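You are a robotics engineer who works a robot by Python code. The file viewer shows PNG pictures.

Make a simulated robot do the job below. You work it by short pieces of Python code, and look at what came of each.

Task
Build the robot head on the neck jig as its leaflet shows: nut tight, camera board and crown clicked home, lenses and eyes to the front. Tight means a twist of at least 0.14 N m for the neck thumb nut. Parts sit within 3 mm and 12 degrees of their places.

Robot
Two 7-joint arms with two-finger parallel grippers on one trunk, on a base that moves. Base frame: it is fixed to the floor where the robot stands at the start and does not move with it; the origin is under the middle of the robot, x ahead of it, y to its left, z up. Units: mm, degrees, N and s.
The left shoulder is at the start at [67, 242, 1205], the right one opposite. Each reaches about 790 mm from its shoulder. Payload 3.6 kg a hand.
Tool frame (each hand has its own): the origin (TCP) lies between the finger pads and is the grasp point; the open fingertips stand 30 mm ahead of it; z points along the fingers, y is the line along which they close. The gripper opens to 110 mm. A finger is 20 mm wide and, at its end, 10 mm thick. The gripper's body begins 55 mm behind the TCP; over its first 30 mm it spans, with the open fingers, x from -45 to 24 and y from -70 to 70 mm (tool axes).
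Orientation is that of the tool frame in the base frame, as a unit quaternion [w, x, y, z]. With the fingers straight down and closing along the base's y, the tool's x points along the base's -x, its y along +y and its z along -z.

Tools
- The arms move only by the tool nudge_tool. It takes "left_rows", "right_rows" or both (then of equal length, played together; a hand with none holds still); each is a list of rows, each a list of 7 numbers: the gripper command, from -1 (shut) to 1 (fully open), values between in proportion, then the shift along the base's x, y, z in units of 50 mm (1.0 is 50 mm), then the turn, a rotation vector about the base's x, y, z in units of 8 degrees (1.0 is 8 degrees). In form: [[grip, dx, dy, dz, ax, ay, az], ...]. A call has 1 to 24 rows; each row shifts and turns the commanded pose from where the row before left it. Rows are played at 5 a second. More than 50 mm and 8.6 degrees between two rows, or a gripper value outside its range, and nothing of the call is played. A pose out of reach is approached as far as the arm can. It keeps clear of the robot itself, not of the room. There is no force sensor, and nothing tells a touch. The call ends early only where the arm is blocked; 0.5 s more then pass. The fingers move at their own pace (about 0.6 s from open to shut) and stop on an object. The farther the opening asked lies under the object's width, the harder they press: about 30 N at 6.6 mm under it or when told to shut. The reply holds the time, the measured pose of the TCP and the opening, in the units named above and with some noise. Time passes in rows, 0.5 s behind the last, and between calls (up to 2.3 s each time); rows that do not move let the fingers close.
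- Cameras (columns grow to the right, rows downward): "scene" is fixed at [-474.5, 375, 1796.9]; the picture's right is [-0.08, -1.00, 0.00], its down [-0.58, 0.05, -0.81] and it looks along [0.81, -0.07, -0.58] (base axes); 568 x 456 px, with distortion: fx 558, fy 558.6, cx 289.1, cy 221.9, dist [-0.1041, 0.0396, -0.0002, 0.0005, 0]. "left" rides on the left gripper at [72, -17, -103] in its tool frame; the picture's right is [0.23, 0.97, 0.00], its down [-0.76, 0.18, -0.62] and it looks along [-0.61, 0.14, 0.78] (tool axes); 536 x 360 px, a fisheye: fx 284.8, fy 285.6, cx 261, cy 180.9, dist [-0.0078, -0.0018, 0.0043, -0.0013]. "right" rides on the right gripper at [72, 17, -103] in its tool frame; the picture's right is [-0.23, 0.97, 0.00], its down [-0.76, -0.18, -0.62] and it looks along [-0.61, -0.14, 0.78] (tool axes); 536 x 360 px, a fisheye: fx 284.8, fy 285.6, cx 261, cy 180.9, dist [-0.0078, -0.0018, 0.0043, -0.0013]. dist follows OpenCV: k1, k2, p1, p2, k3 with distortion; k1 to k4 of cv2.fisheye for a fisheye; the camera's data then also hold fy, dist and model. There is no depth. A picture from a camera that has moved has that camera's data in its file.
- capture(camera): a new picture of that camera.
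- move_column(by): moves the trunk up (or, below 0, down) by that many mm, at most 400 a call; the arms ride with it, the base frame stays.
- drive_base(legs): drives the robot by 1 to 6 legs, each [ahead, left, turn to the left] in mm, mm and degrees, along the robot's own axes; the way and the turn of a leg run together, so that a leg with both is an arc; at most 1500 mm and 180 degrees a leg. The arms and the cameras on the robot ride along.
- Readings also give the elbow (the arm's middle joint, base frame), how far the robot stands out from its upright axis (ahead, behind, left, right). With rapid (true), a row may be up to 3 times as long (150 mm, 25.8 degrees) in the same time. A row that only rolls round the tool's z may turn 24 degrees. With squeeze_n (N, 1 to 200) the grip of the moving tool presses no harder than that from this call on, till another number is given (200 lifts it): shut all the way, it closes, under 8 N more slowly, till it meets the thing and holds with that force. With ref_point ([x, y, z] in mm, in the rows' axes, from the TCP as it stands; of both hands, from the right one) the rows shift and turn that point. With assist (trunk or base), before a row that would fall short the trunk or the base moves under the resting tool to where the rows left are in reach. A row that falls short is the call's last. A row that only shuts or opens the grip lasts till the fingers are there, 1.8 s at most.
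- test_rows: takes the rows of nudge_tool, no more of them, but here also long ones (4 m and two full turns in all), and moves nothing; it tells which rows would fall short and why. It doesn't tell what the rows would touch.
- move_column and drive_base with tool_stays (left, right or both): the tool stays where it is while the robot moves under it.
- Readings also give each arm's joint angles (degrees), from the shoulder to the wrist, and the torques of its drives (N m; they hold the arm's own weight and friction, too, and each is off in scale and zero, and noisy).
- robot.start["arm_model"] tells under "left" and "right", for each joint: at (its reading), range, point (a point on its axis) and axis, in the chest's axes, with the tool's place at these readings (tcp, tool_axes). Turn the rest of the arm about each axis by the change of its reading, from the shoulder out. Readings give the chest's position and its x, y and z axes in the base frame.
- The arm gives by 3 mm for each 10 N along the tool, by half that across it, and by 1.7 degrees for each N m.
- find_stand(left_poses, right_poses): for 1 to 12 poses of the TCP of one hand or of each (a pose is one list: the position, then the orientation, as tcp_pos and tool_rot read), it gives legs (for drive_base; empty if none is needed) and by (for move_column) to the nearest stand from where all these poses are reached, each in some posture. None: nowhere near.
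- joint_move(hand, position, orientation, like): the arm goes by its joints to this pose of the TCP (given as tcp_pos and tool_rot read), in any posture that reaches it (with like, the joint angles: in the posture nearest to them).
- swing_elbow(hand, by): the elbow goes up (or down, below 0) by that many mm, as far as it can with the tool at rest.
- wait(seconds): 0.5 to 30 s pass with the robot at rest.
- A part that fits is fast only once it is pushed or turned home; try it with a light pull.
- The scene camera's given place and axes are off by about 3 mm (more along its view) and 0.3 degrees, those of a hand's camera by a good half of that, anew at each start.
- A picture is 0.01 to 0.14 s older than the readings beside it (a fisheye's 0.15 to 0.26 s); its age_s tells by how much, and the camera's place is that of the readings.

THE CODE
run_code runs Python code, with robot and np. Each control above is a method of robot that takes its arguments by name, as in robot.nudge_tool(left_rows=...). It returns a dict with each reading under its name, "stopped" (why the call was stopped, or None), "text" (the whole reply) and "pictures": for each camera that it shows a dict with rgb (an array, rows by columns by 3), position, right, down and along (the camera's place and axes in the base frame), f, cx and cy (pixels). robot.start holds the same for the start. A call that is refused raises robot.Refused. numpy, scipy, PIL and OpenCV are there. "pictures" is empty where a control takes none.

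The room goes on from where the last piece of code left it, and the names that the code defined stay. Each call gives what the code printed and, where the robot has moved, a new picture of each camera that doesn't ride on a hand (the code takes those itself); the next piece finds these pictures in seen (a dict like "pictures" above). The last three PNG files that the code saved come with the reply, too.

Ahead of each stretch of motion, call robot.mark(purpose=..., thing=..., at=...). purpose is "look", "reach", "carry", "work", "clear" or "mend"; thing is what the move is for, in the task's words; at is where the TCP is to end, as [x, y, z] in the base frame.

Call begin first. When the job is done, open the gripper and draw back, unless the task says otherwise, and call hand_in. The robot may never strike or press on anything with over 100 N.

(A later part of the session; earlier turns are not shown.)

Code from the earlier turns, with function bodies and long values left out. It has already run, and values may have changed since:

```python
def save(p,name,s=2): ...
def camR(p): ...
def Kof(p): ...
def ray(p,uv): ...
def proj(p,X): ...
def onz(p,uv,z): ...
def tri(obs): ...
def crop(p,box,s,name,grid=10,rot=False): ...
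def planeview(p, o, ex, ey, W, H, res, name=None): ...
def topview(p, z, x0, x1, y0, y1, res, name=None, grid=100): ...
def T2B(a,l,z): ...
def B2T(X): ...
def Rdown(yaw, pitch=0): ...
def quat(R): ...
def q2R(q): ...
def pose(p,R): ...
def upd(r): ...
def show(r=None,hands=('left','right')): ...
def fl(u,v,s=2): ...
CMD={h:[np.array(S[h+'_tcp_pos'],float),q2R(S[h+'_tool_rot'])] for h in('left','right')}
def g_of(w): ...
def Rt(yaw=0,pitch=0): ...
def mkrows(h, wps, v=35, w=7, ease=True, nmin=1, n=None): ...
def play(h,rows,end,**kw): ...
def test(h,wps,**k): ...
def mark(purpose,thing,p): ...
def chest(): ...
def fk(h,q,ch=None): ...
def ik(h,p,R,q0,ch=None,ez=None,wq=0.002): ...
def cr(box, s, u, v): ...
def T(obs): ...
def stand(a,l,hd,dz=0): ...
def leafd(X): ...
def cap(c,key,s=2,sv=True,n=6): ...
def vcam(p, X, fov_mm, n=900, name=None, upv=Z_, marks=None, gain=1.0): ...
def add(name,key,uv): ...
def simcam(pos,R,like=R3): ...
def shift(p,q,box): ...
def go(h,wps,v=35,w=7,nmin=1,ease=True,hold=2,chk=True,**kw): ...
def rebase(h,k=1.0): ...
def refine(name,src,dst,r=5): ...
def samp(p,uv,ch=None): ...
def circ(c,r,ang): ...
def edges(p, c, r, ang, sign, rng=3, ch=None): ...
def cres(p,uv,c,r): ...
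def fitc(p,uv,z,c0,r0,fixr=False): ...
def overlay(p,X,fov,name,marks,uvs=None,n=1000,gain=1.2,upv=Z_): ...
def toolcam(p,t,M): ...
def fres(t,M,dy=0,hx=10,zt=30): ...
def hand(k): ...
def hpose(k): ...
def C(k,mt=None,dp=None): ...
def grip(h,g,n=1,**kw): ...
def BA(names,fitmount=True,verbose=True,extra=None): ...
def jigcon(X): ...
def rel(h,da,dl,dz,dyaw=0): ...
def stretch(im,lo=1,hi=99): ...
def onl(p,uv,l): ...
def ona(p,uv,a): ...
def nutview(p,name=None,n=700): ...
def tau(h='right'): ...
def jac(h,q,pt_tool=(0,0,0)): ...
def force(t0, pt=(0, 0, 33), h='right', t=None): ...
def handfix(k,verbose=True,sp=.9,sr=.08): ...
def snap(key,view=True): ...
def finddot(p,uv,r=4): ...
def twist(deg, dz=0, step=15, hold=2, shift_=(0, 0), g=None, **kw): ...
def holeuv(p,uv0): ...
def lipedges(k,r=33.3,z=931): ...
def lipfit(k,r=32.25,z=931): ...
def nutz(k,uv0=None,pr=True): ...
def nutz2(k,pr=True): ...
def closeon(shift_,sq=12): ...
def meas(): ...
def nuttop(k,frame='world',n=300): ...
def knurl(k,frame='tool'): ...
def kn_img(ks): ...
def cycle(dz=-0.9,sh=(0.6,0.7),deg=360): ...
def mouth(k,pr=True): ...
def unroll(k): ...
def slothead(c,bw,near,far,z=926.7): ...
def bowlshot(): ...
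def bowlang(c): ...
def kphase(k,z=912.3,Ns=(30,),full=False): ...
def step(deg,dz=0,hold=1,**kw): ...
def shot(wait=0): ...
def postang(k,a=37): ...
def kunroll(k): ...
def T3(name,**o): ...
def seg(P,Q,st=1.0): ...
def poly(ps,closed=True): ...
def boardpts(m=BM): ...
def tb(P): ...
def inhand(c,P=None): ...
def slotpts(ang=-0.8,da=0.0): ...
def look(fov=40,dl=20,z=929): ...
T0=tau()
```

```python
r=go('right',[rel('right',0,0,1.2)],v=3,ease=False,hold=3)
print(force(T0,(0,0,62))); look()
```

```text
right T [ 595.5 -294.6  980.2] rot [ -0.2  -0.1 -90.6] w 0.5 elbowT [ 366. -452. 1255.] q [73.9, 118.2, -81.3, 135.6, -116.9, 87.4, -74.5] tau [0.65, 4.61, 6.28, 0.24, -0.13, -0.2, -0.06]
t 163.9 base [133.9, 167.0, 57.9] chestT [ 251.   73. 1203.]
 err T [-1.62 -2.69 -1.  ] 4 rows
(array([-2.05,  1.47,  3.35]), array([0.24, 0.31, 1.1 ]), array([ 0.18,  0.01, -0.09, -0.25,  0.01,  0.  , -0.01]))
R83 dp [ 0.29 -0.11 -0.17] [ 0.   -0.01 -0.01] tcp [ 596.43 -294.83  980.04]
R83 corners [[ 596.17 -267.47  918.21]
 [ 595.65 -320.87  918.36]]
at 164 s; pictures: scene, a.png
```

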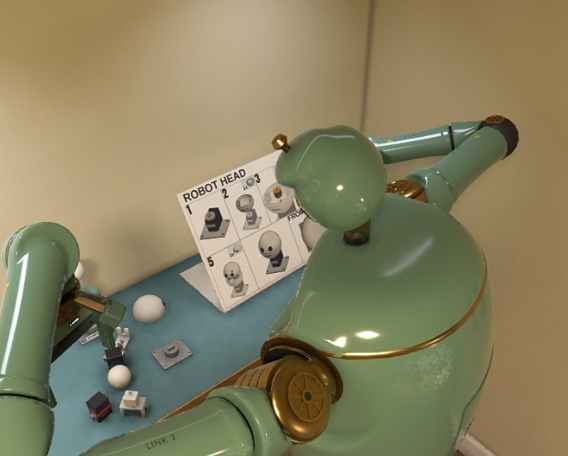

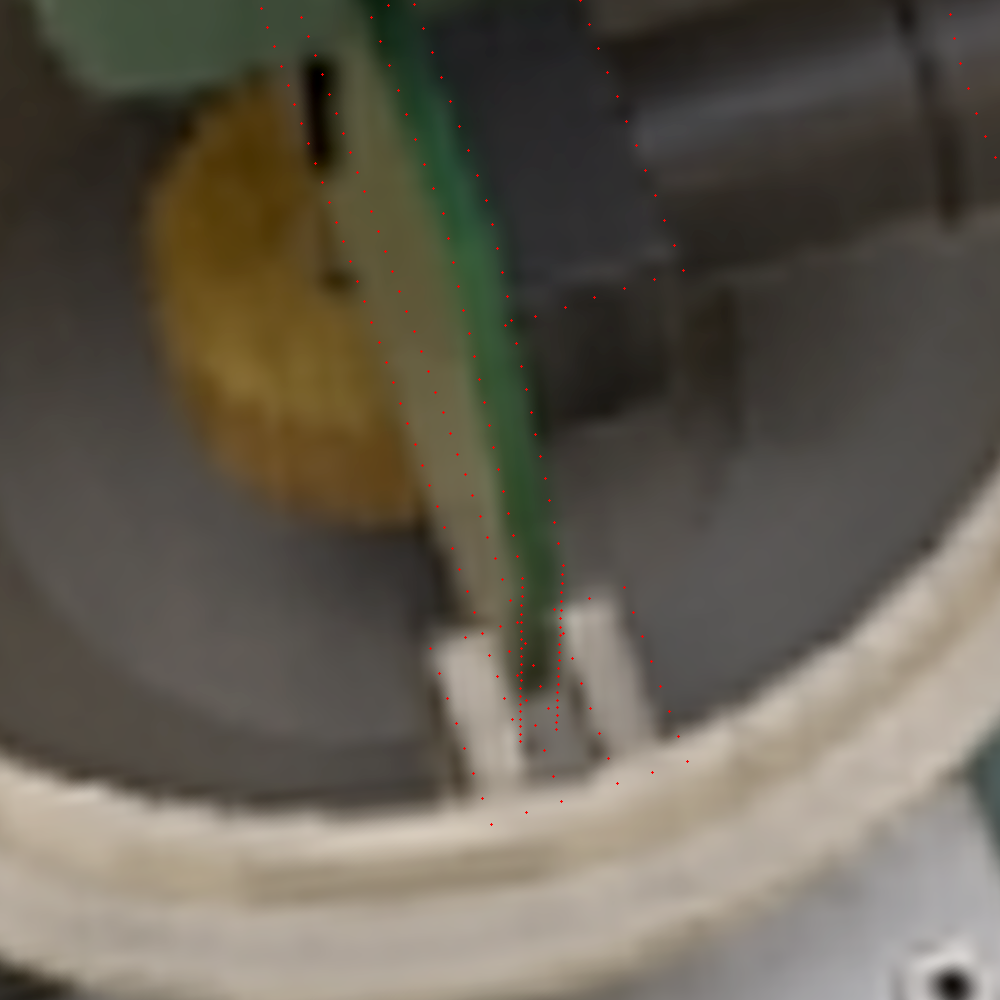

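```python
mark('mend','camera board',T2B(596.1,-294.7,977.1))
r=go('right',[rel('right',0,0,-7.0)],v=2.5,ease=False,hold=3)
print(force(T0,(0,0,62))); look()
```

```text
right T [ 595.2 -295.9  976.5] rot [ -0.1  -0.2 -90.7] w 0.5 elbowT [ 366. -452. 1253.] q [73.7, 117.9, -81.9, 135.5, -117.2, 86.6, -73.9] tau [-0.48, 3.86, 4.07, 0.31, 0.07, -0.23, -0.05]
t 165.1 base [133.9, 167.0, 57.8] chestT [ 251.   74. 1203.]
 err T [-1.91 -3.96  2.3 ] 6 rows
(array([-1.96,  0.61, 11.89]), array([0.24, 0.31, 1.1 ]), array([-0.  , -0.3 ,  0.05, -0.05, -0.  ,  0.01, -0.02]))
R84 dp [ 0.87  1.03 -0.51] [ 0.02 -0.   -0.01] tcp [ 596.32 -294.35  976.44]
R84 corners [[ 596.23 -267.03  914.6 ]
 [ 595.69 -320.43  914.79]]
at 165 s; pictures: scene, a.png
```

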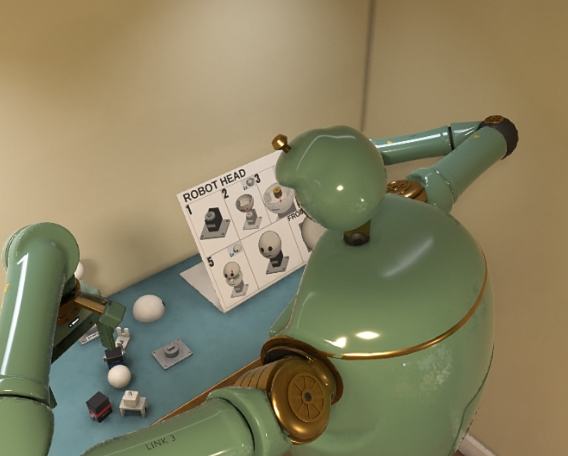

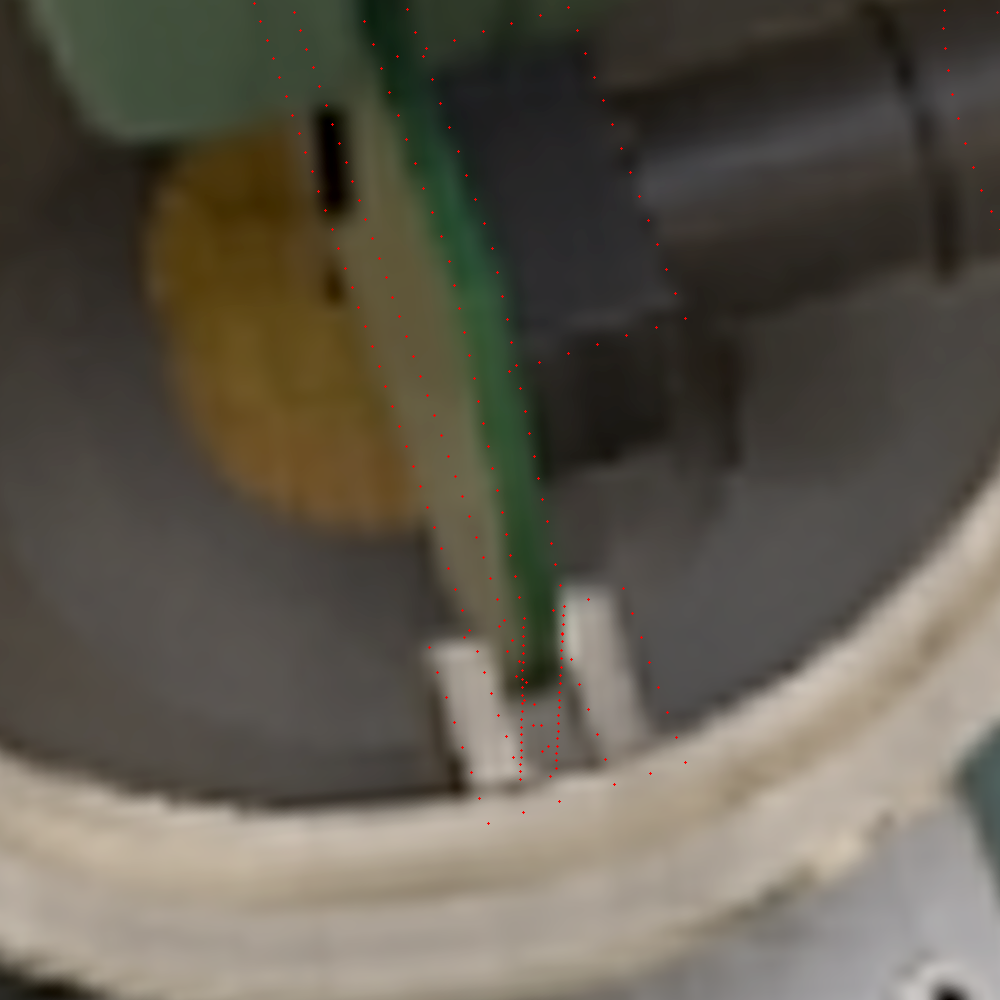

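```python
mark('work','camera board',T2B(596.1,-294.7,976.5))
r=go('right',[rel('right',0,0,4.6)],v=2.5,ease=False,hold=3)
print(force(T0,(0,0,62))); look()
```

```text
right T [ 595.7 -294.5  976.6] rot [ -0.1  -0.2 -90.6] w 0.5 elbowT [ 365. -451. 1253.] q [73.7, 118.2, -81.7, 135.7, -117.0, 86.7, -74.1] tau [0.79, 4.88, 6.39, 0.52, 0.06, 0.06, -0.06]
t 166.2 base [133.9, 167.0, 57.9] chestT [ 250.   73. 1202.]
 err T [-1.42 -2.59 -2.2 ] 5 rows
(array([-0.84,  1.45,  1.19]), array([0.24, 0.31, 1.1 ]), array([ 0.07,  0.06, -0.05, -0.29,  0.01, -0.  , -0.01]))
R85 dp [-0.01 -0.39  0.29] [-0.   -0.   -0.01] tcp [ 595.99 -295.09  976.99]
R85 corners [[ 595.83 -267.77  915.14]
 [ 595.32 -321.17  915.33]]
at 166 s; pictures: scene, a.png
```

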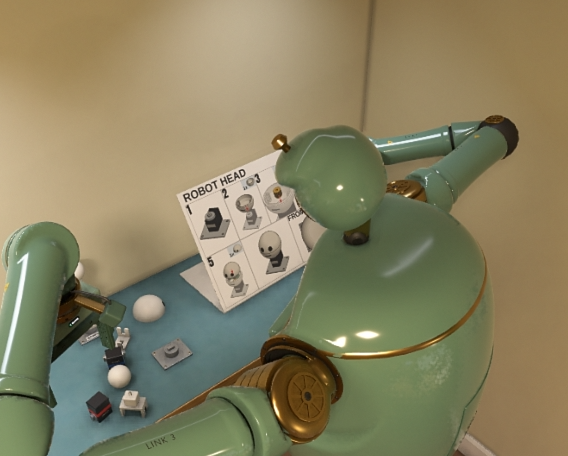

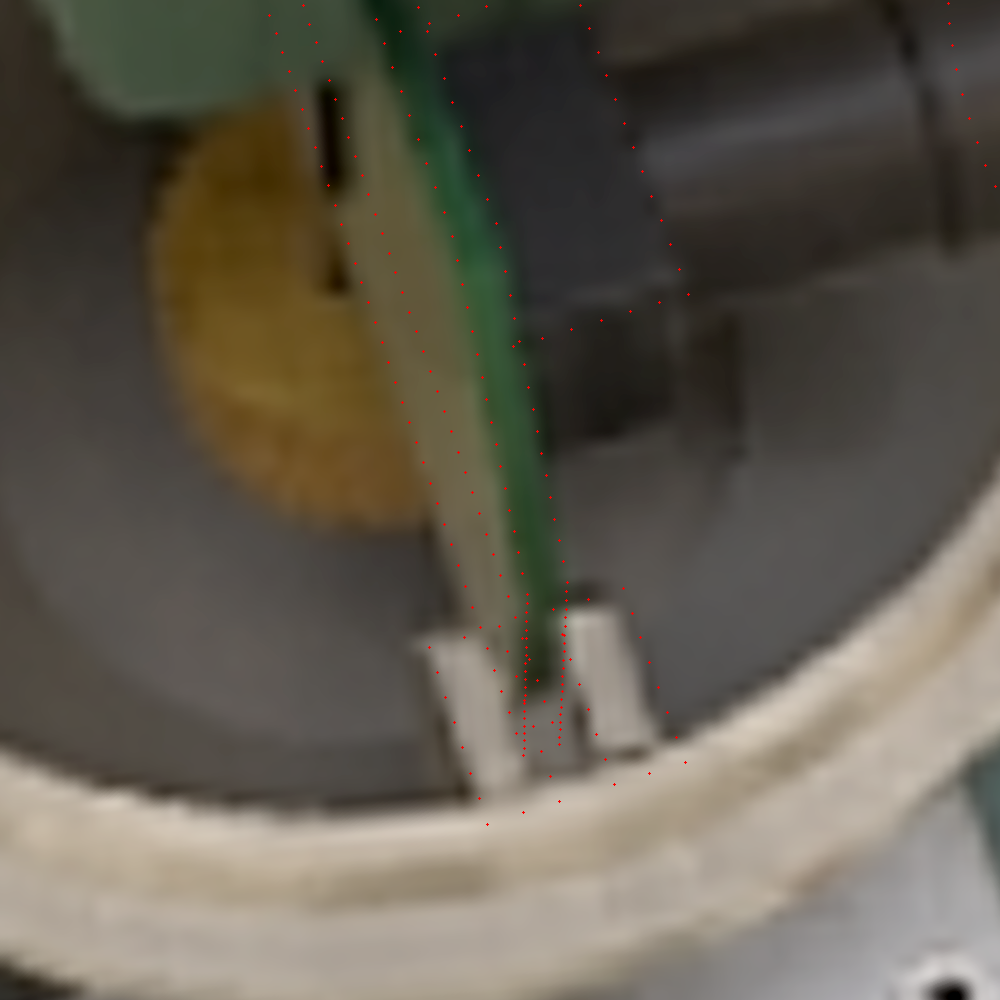

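```python
r=go('right',[rel('right',0,0,0.9)],v=2.5,ease=False,hold=3)
print(B2T(CMD['right'][0]),force(T0,(0,0,62))); look()
```

```text
right T [ 595.3 -294.9  979. ] rot [ -0.1  -0.2 -90.6] w 0.5 elbowT [ 368. -454. 1254.] q [73.6, 118.2, -81.5, 135.7, -116.9, 86.9, -74.2] tau [0.47, 4.58, 6.11, 0.11, -0.02, -0.04, -0.09]
t 167.1 base [133.9, 167.0, 57.8] chestT [ 250.   73. 1202.]
 err T [-1.85 -3.02 -0.7 ] 4 rows
[ 597.1 -291.9  979.7] (array([-1.33,  1.54,  3.26]), array([0.24, 0.31, 1.1 ]), array([ 0.18,  0.14, -0.11,  0.  ,  0.  , -0.  ,  0.02]))
R86 dp [ 0.67 -0.12 -0.27] [ 0.01 -0.01 -0.02] tcp [ 596.09 -294.72  978.45]
R86 corners [[ 595.93 -267.38  916.61]
 [ 595.45 -320.78  916.78]]
at 167 s; pictures: scene, a.png
```

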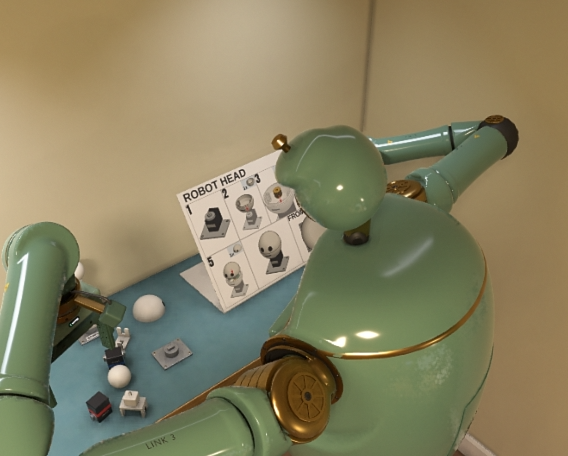

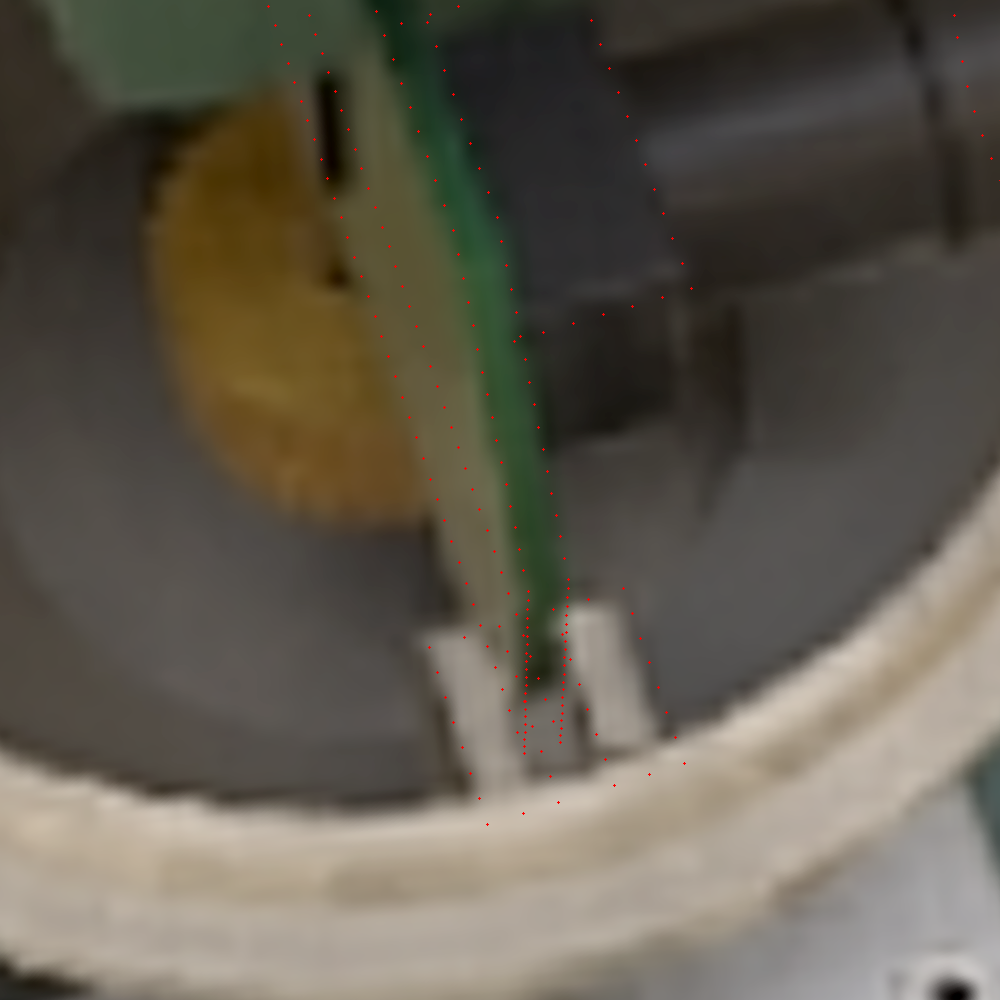

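```python
Tf=tau()
mark('mend','camera board',T2B(596.1,-294.7,977.1))
r=go('right',[rel('right',0,0,-9.2)],v=2.5,ease=False,hold=3)
print(B2T(CMD['right'][0]),force(Tf,(0,0,62))); look()
```

```text
right T [ 594.5 -294.9  976. ] rot [  0.2  -0.3 -90.6] w 0.5 elbowT [ 368. -451. 1251.] q [73.4, 118.0, -81.9, 135.5, -117.1, 86.1, -73.7] tau [-2.09, 2.35, 1.61, 0.89, 0.27, -0.3, -0.05]
t 168.6 base [133.9, 166.9, 57.8] chestT [ 250.   75. 1201.]
 err T [-2.57 -2.99  5.5 ] 7 rows
[ 597.1 -291.9  970.5] (array([-0.7 , -2.08, 19.22]), array([0.24, 0.31, 1.1 ]), array([-0.14, -0.33,  0.13, -0.28,  0.01,  0.01, -0.04]))
R87 dp [ 0.36 -0.11 -0.15] [ 0.   -0.01 -0.01] tcp [ 595.76 -294.65  975.85]
R87 corners [[ 595.9  -267.29  914.02]
 [ 595.37 -320.69  914.17]]
at 169 s; pictures: scene, a.png
```

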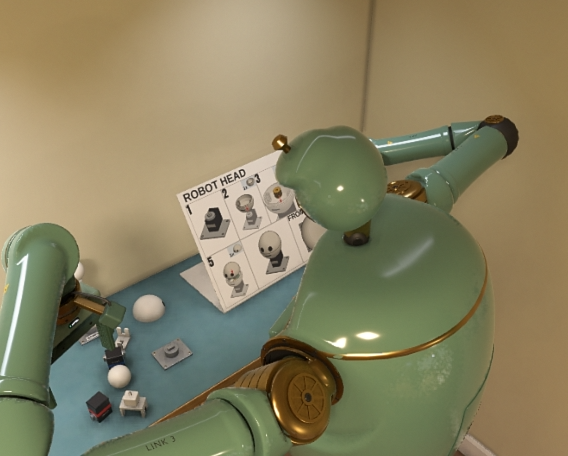

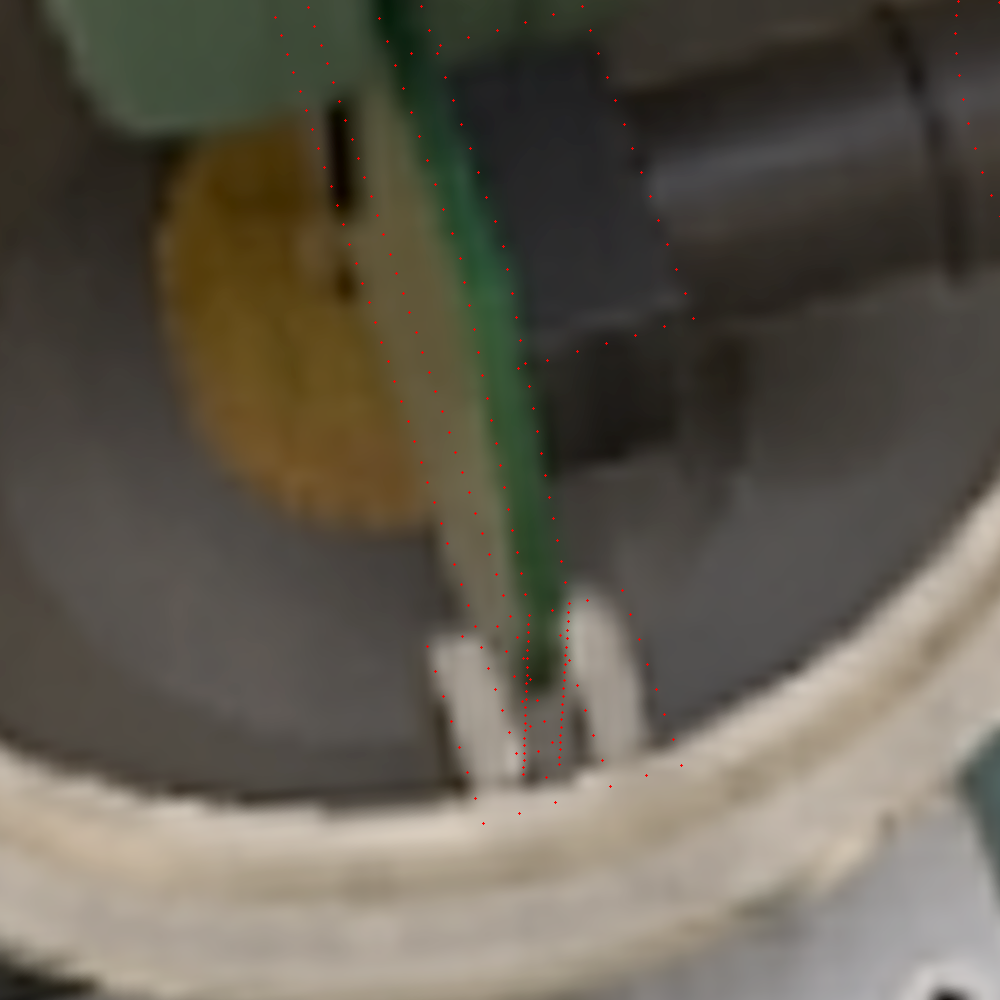

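```python
mark('work','camera board',T2B(596.1,-294.7,976))
r=go('right',[rel('right',0,0,7.7)],v=2.6,ease=False,hold=3)
print(B2T(CMD['right'][0]),force(Tf,(0,0,62))); look()
```

```text
right T [ 594.9 -294.8  976.2] rot [ -0.   -0.1 -90.5] w 0.5 elbowT [ 371. -452. 1254.] q [73.2, 118.0, -81.5, 135.6, -116.9, 86.4, -73.8] tau [0.83, 5.22, 6.18, 0.15, 0.01, -0.04, -0.05]
t 170.3 base [133.9, 167.0, 57.9] chestT [ 251.   74. 1202.]
 err T [-2.15 -2.92 -2.  ] 6 rows
[ 597.1 -291.9  978.2] (array([ 0.09, -0.04, -1.17]), array([0.24, 0.31, 1.1 ]), array([-0.19, -0.53,  0.19, -0.01, -0.01,  0.02, -0.04]))
R88 dp [ 0.28  0.01 -0.33] [ 0.   -0.01 -0.01] tcp [ 595.95 -294.42  975.93]
R88 corners [[ 595.77 -267.05  914.11]
 [ 595.32 -320.44  914.26]]
at 170 s; pictures: scene, a.png
```

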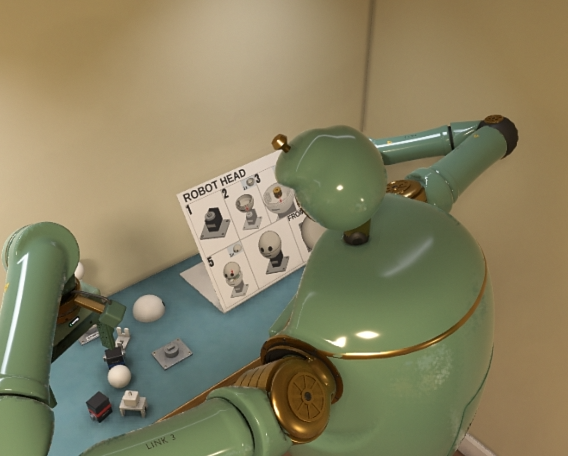

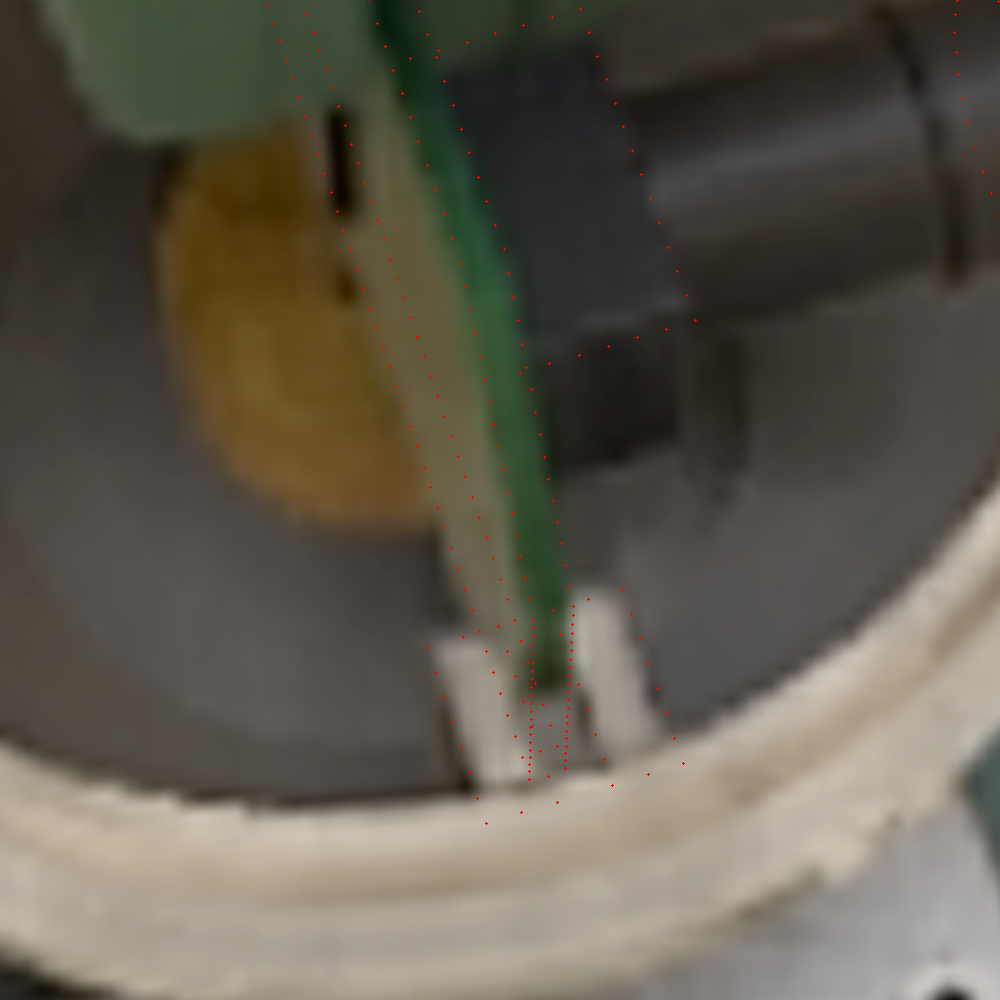

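```python
r=go('right',[rel('right',0,0,1.2)],v=2.6,ease=False,hold=3)
print(B2T(CMD['right'][0]),force(Tf,(0,0,62))); look()
```

```text
right T [ 595.7 -296.1  977.5] rot [ -0.2  -0.1 -90.5] w 0.5 elbowT [ 368. -452. 1252.] q [73.2, 118.2, -81.4, 135.4, -116.7, 86.4, -74.2] tau [0.85, 4.89, 6.86, 0.07, -0.2, -0.13, -0.11]
t 171.2 base [133.9, 167.0, 57.9] chestT [ 251.   74. 1202.]
 err T [-1.45 -4.17 -1.9 ] 4 rows
[ 597.1 -291.9  979.4] (array([-0.55,  0.46, -2.28]), array([0.24, 0.31, 1.1 ]), array([ 0.08,  0.  , -0.04, -0.22,  0.01, -0.  ,  0.02]))
R89 dp [-0.17  0.28  0.08] [ 0.    0.   -0.01] tcp [ 596.47 -295.43  977.53]
R89 corners [[ 596.13 -268.03  915.72]
 [ 595.7  -321.43  915.84]]
at 171 s; pictures: scene, a.png
```

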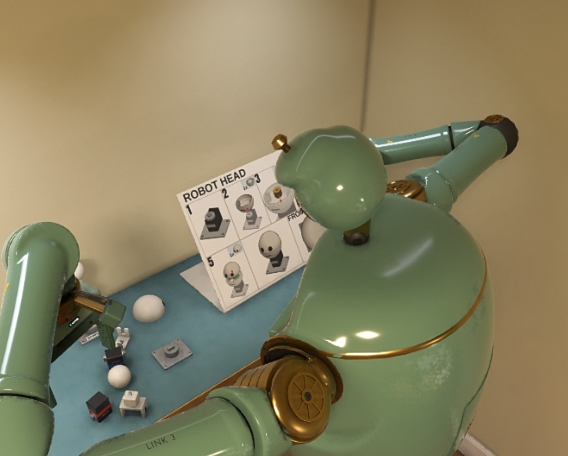

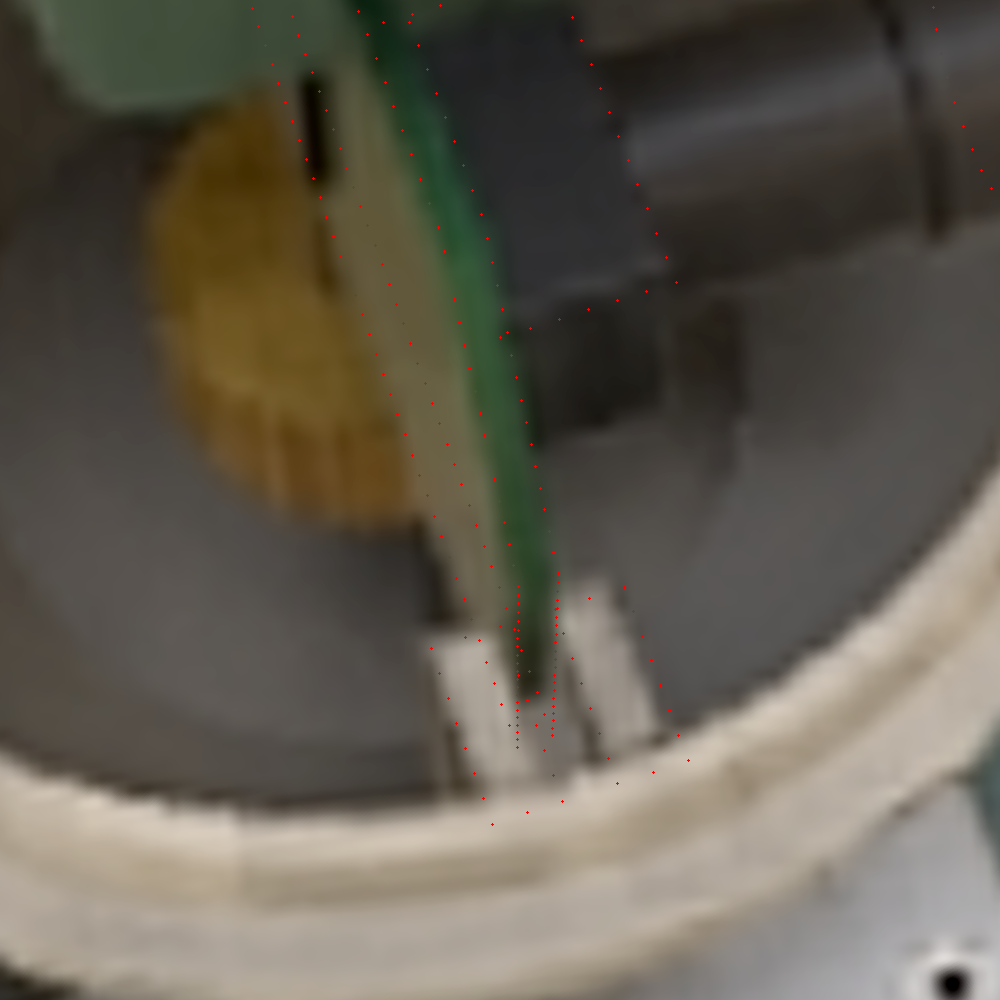

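```python
mark('mend','camera board',T2B(595.9,-294.7,977.1))
r=go('right',[rel('right',-0.2,0.4,19)],v=8,hold=3)
print(B2T(CMD['right'][0]),force(Tf,(0,0,62))); look(44,22,932)
```

```text
right T [ 595.5 -295.6  997.2] rot [ -0.2  -0.2 -90.5] w 0.5 elbowT [ 360. -451. 1256.] q [74.2, 119.6, -77.5, 136.0, -115.0, 90.8, -76.9] tau [0.53, 5.04, 6.42, -0.04, -0.02, -0.02, -0.08]
t 172.7 base [133.9, 167.0, 57.9] chestT [ 251.   74. 1200.]
 err T [-1.4  -4.09 -1.2 ] 7 rows
[ 596.9 -291.5  998.4] (array([ 0.12,  0.15, -1.39]), array([0.24, 0.31, 1.09]), array([ 0.12, -0.27, -0.01,  0.11, -0.01,  0.01, -0.01]))
R90 dp [ 0.51 -0.   -0.6 ] [ 0.   -0.01 -0.  ] tcp [ 596.26 -295.43  996.35]
R90 corners [[ 595.99 -268.13  934.5 ]
 [ 595.58 -321.53  934.7 ]]
at 173 s; pictures: scene, a.png
```

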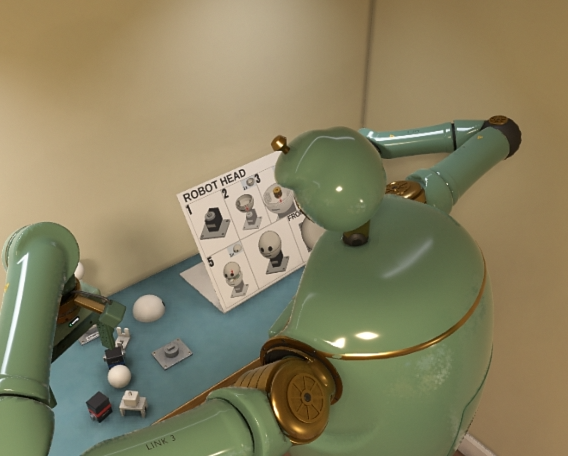

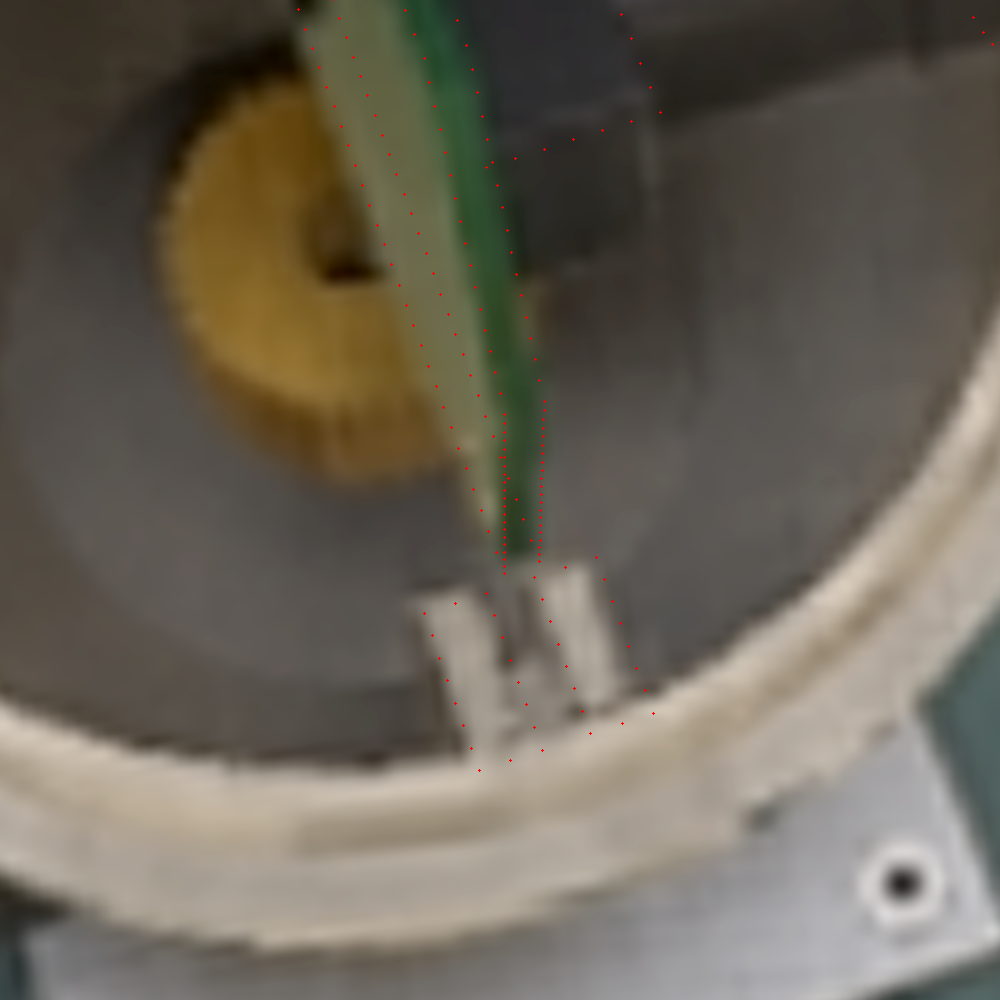

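```python
r=go('right',[rel('right',-0.1,0.3,-5),rel('right',-0.1,0.3,-13)],v=3.5,ease=False,hold=3)
print(B2T(CMD['right'][0]),force(Tf,(0,0,62))); look()
```

```text
right T [ 594.8 -294.6  984.5] rot [ -0.2  -0.2 -90.5] w 0.5 elbowT [ 364. -452. 1254.] q [73.8, 118.8, -79.8, 136.0, -116.1, 88.4, -75.1] tau [1.03, 5.72, 6.41, 0.19, -0.03, -0.05, -0.06]
t 174.2 base [133.9, 167.0, 57.9] chestT [ 251.   74. 1200.]
 err T [-1.96 -3.42 -0.9 ] 7 rows
[ 596.8 -291.2  985.4] (array([ 0.04,  0.14, -2.34]), array([0.24, 0.31, 1.1 ]), array([-0.21, -0.87,  0.25, -0.13, -0.01,  0.03, -0.03]))
R91 dp [ 0.96  0.25 -0.4 ] [ 0.01 -0.01  0.  ] tcp [ 596.14 -294.31  984.13]
R91 corners [[ 595.92 -267.02  922.27]
 [ 595.48 -320.42  922.48]]
at 174 s; pictures: scene, a.png
```

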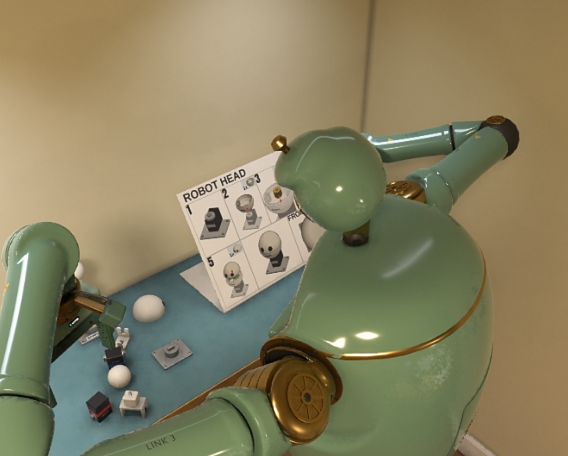

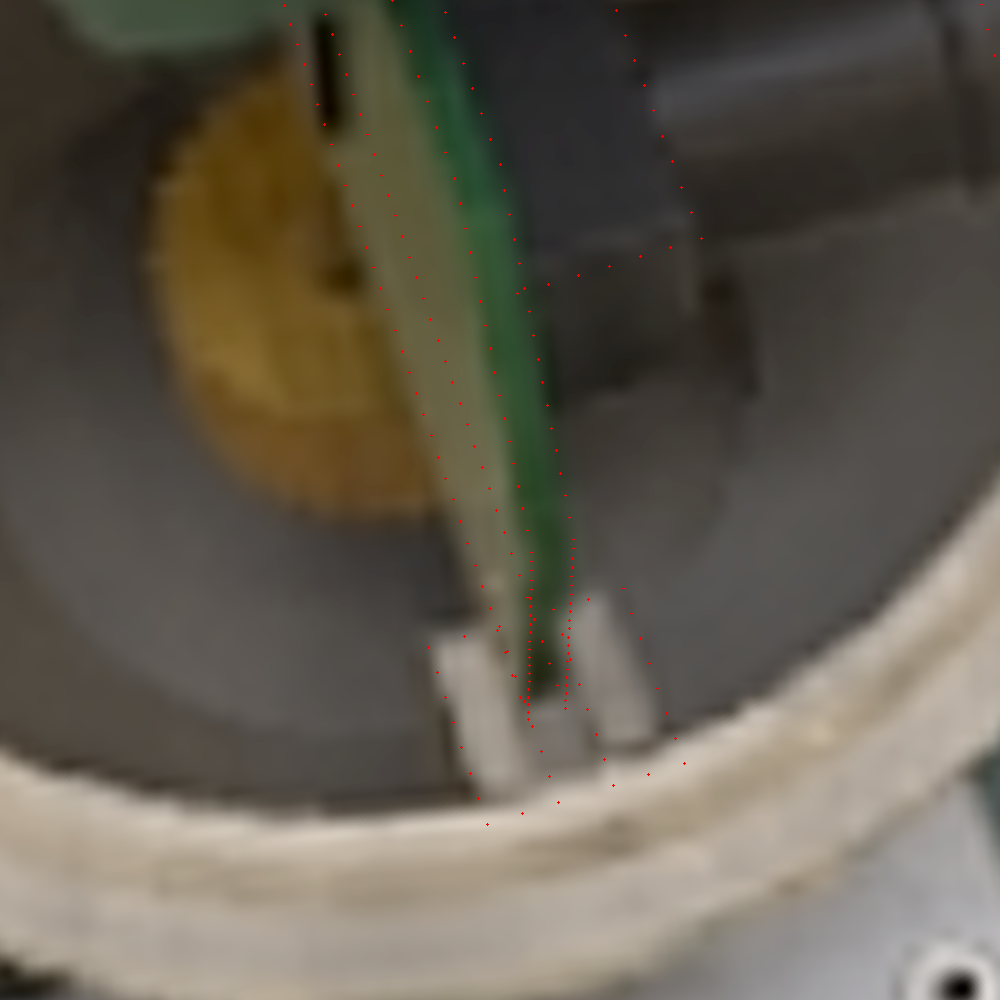

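```python
Tf=(Tf+tau())/2
for dz in (-5.5,-4.0,-5.0):
    r=go('right',[rel('right',0,-0.1,dz)],v=2.5,ease=False,hold=2)
    F=force(Tf,(0,0,62))[0]; print('   CMD',B2T(CMD['right'][0]),'F',F); look()
    if F[2]>22: break
```

```text
right T [ 595.2 -295.3  978.6] rot [ -0.3  -0.  -90.5] w 0.5 elbowT [ 370. -451. 1253.] q [73.5, 118.3, -81.0, 135.7, -116.6, 87.1, -74.4] tau [0.39, 5.9, 6.6, -0.55, -0.02, -0.11, -0.09]
t 175.3 base [133.9, 167.0, 57.8] chestT [ 251.   74. 1200.]
 err T [-1.56 -3.98 -1.3 ] 5 rows
   CMD [ 596.8 -291.3  979.9] F [-0.17  0.09 -0.68]
R92 dp [ 0.77  0.04 -0.05] [ 0.01 -0.01 -0.01] tcp [ 596.37 -295.08  978.09]
R92 corners [[ 596.02 -267.74  916.25]
 [ 595.59 -321.14  916.43]]
right T [ 594.4 -295.1  976.4] rot [ -0.2  -0.1 -90.5] w 0.5 elbowT [ 370. -451. 1253.] q [73.4, 118.3, -81.2, 135.6, -116.6, 86.8, -74.3] tau [0.03, 4.56, 5.48, 0.18, -0.09, -0.27, -0.04]
t 176.2 base [133.9, 166.9, 57.8] chestT [ 250.   74. 1200.]
 err T [-2.39 -3.65  0.5 ] 4 rows
   CMD [ 596.8 -291.4  975.9] F [-0.92 -0.42  4.86]
R93 dp [1.53 0.06 0.22] [ 0.02 -0.02 -0.01] tcp [ 596.28 -294.77  976.74]
R93 corners [[ 596.03 -267.42  914.91]
 [ 595.57 -320.82  915.07]]
right T [ 594.3 -295.   976.4] rot [ -0.1  -0.2 -90.6] w 0.5 elbowT [ 369. -450. 1254.] q [73.2, 118.2, -81.2, 135.5, -116.7, 86.4, -74.2] tau [-2.74, 2.4, 0.98, 0.69, 0.14, -0.45, -0.05]
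t 177.3 base [133.9, 166.9, 57.8] chestT [ 251.   75. 1201.]
 err T [-2.47 -3.49  5.5 ] 5 rows
   CMD [ 596.8 -291.5  970.9] F [-1.42 -1.93 24.01]
R94 dp [ 1.    0.25 -0.22] [ 0.01 -0.01 -0.01] tcp [ 596.3  -294.73  976.53]
R94 corners [[ 596.19 -267.46  914.67]
 [ 595.69 -320.85  914.89]]
at 177 s; pictures: scene, a.png
```

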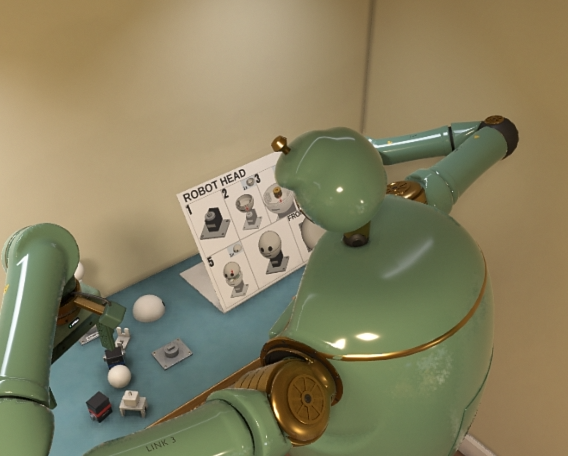

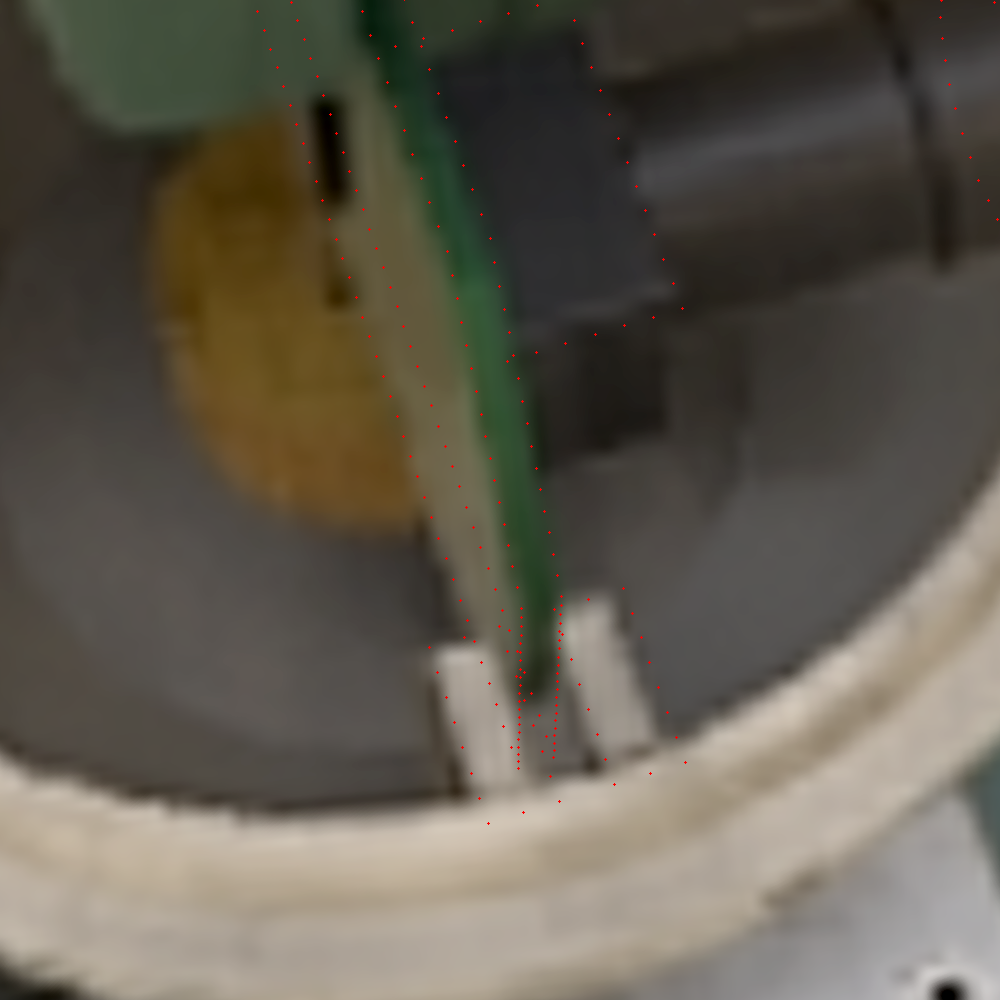

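```python
mark('work','camera board',T2B(596.2,-294.7,976.6))
r=go('right',[rel('right',0,0,8.2)],v=2.8,ease=False,hold=3)
F=force(Tf,(0,0,62)); print('   CMD',B2T(CMD['right'][0]),'F',F); look()
```

```text
right T [ 594.4 -295.1  976.4] rot [ -0.2  -0.1 -90.5] w 0.5 elbowT [ 369. -450. 1254.] q [73.1, 118.4, -80.9, 135.7, -116.5, 86.6, -74.2] tau [1.22, 4.53, 6.3, 0.2, -0.08, -0.19, -0.09]
t 178.6 base [133.9, 167.0, 57.9] chestT [ 252.   75. 1200.]
 err T [-2.39 -3.55 -2.7 ] 6 rows
   CMD [ 596.8 -291.5  979.1] F (array([-0.68, -0.36,  0.39]), array([0.24, 0.31, 1.1 ]), array([-0.32,  0.4 ,  0.08, -0.08,  0.02, -0.02,  0.01]))
R95 dp [1.01 0.04 0.08] [ 0.01 -0.01 -0.  ] tcp [ 596.27 -294.69  977.19]
R95 corners [[ 596.   -267.31  915.37]
 [ 595.56 -320.71  915.51]]
at 179 s; pictures: scene, a.png
```

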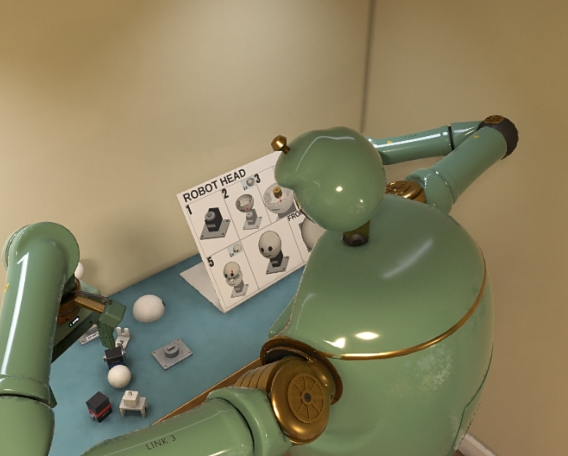

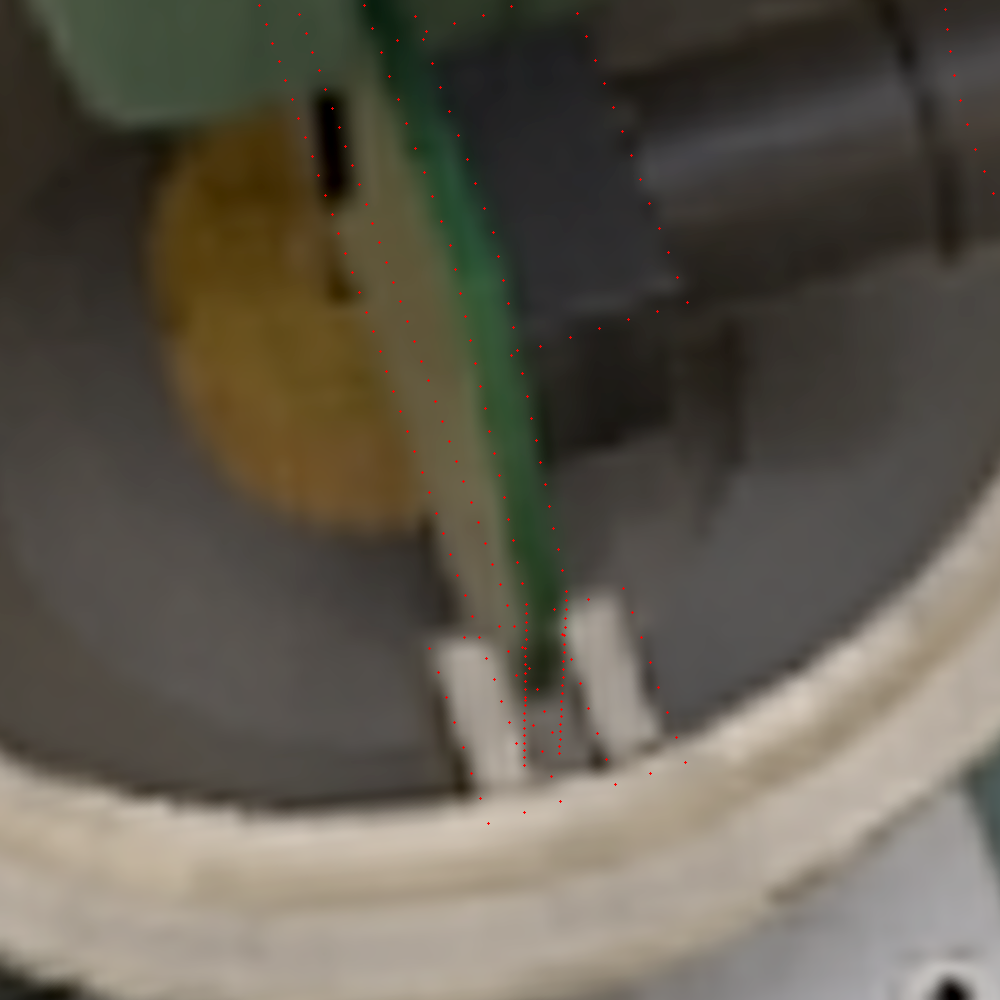

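```python
r=go('right',[rel('right',0,0,1.3)],v=2.8,ease=False,hold=3)
F=force(Tf,(0,0,62)); print('   CMD',B2T(CMD['right'][0]),'F',F); look()
```

```text
right T [ 594.4 -295.1  976.5] rot [ -0.2  -0.2 -90.5] w 0.5 elbowT [ 366. -449. 1252.] q [73.0, 118.5, -80.9, 135.9, -116.5, 86.6, -74.0] tau [1.65, 5.57, 7.12, 0.71, 0.31, 0.02, -0.01]
t 179.5 base [133.9, 167.0, 57.9] chestT [ 252.   73. 1200.]
 err T [-2.39 -3.55 -3.9 ] 4 rows
   CMD [ 596.8 -291.5  980.4] F (array([ 0.68, -1.25, -4.88]), array([0.24, 0.31, 1.1 ]), array([-0.17, -0.29,  0.13, -0.06, -0.  ,  0.01, -0.07]))
R96 dp [0.97 0.18 0.11] [ 0.01 -0.01 -0.01] tcp [ 596.21 -294.61  977.31]
R96 corners [[ 595.99 -267.3   915.46]
 [ 595.56 -320.7   915.66]]
at 180 s; pictures: scene, a.png
```

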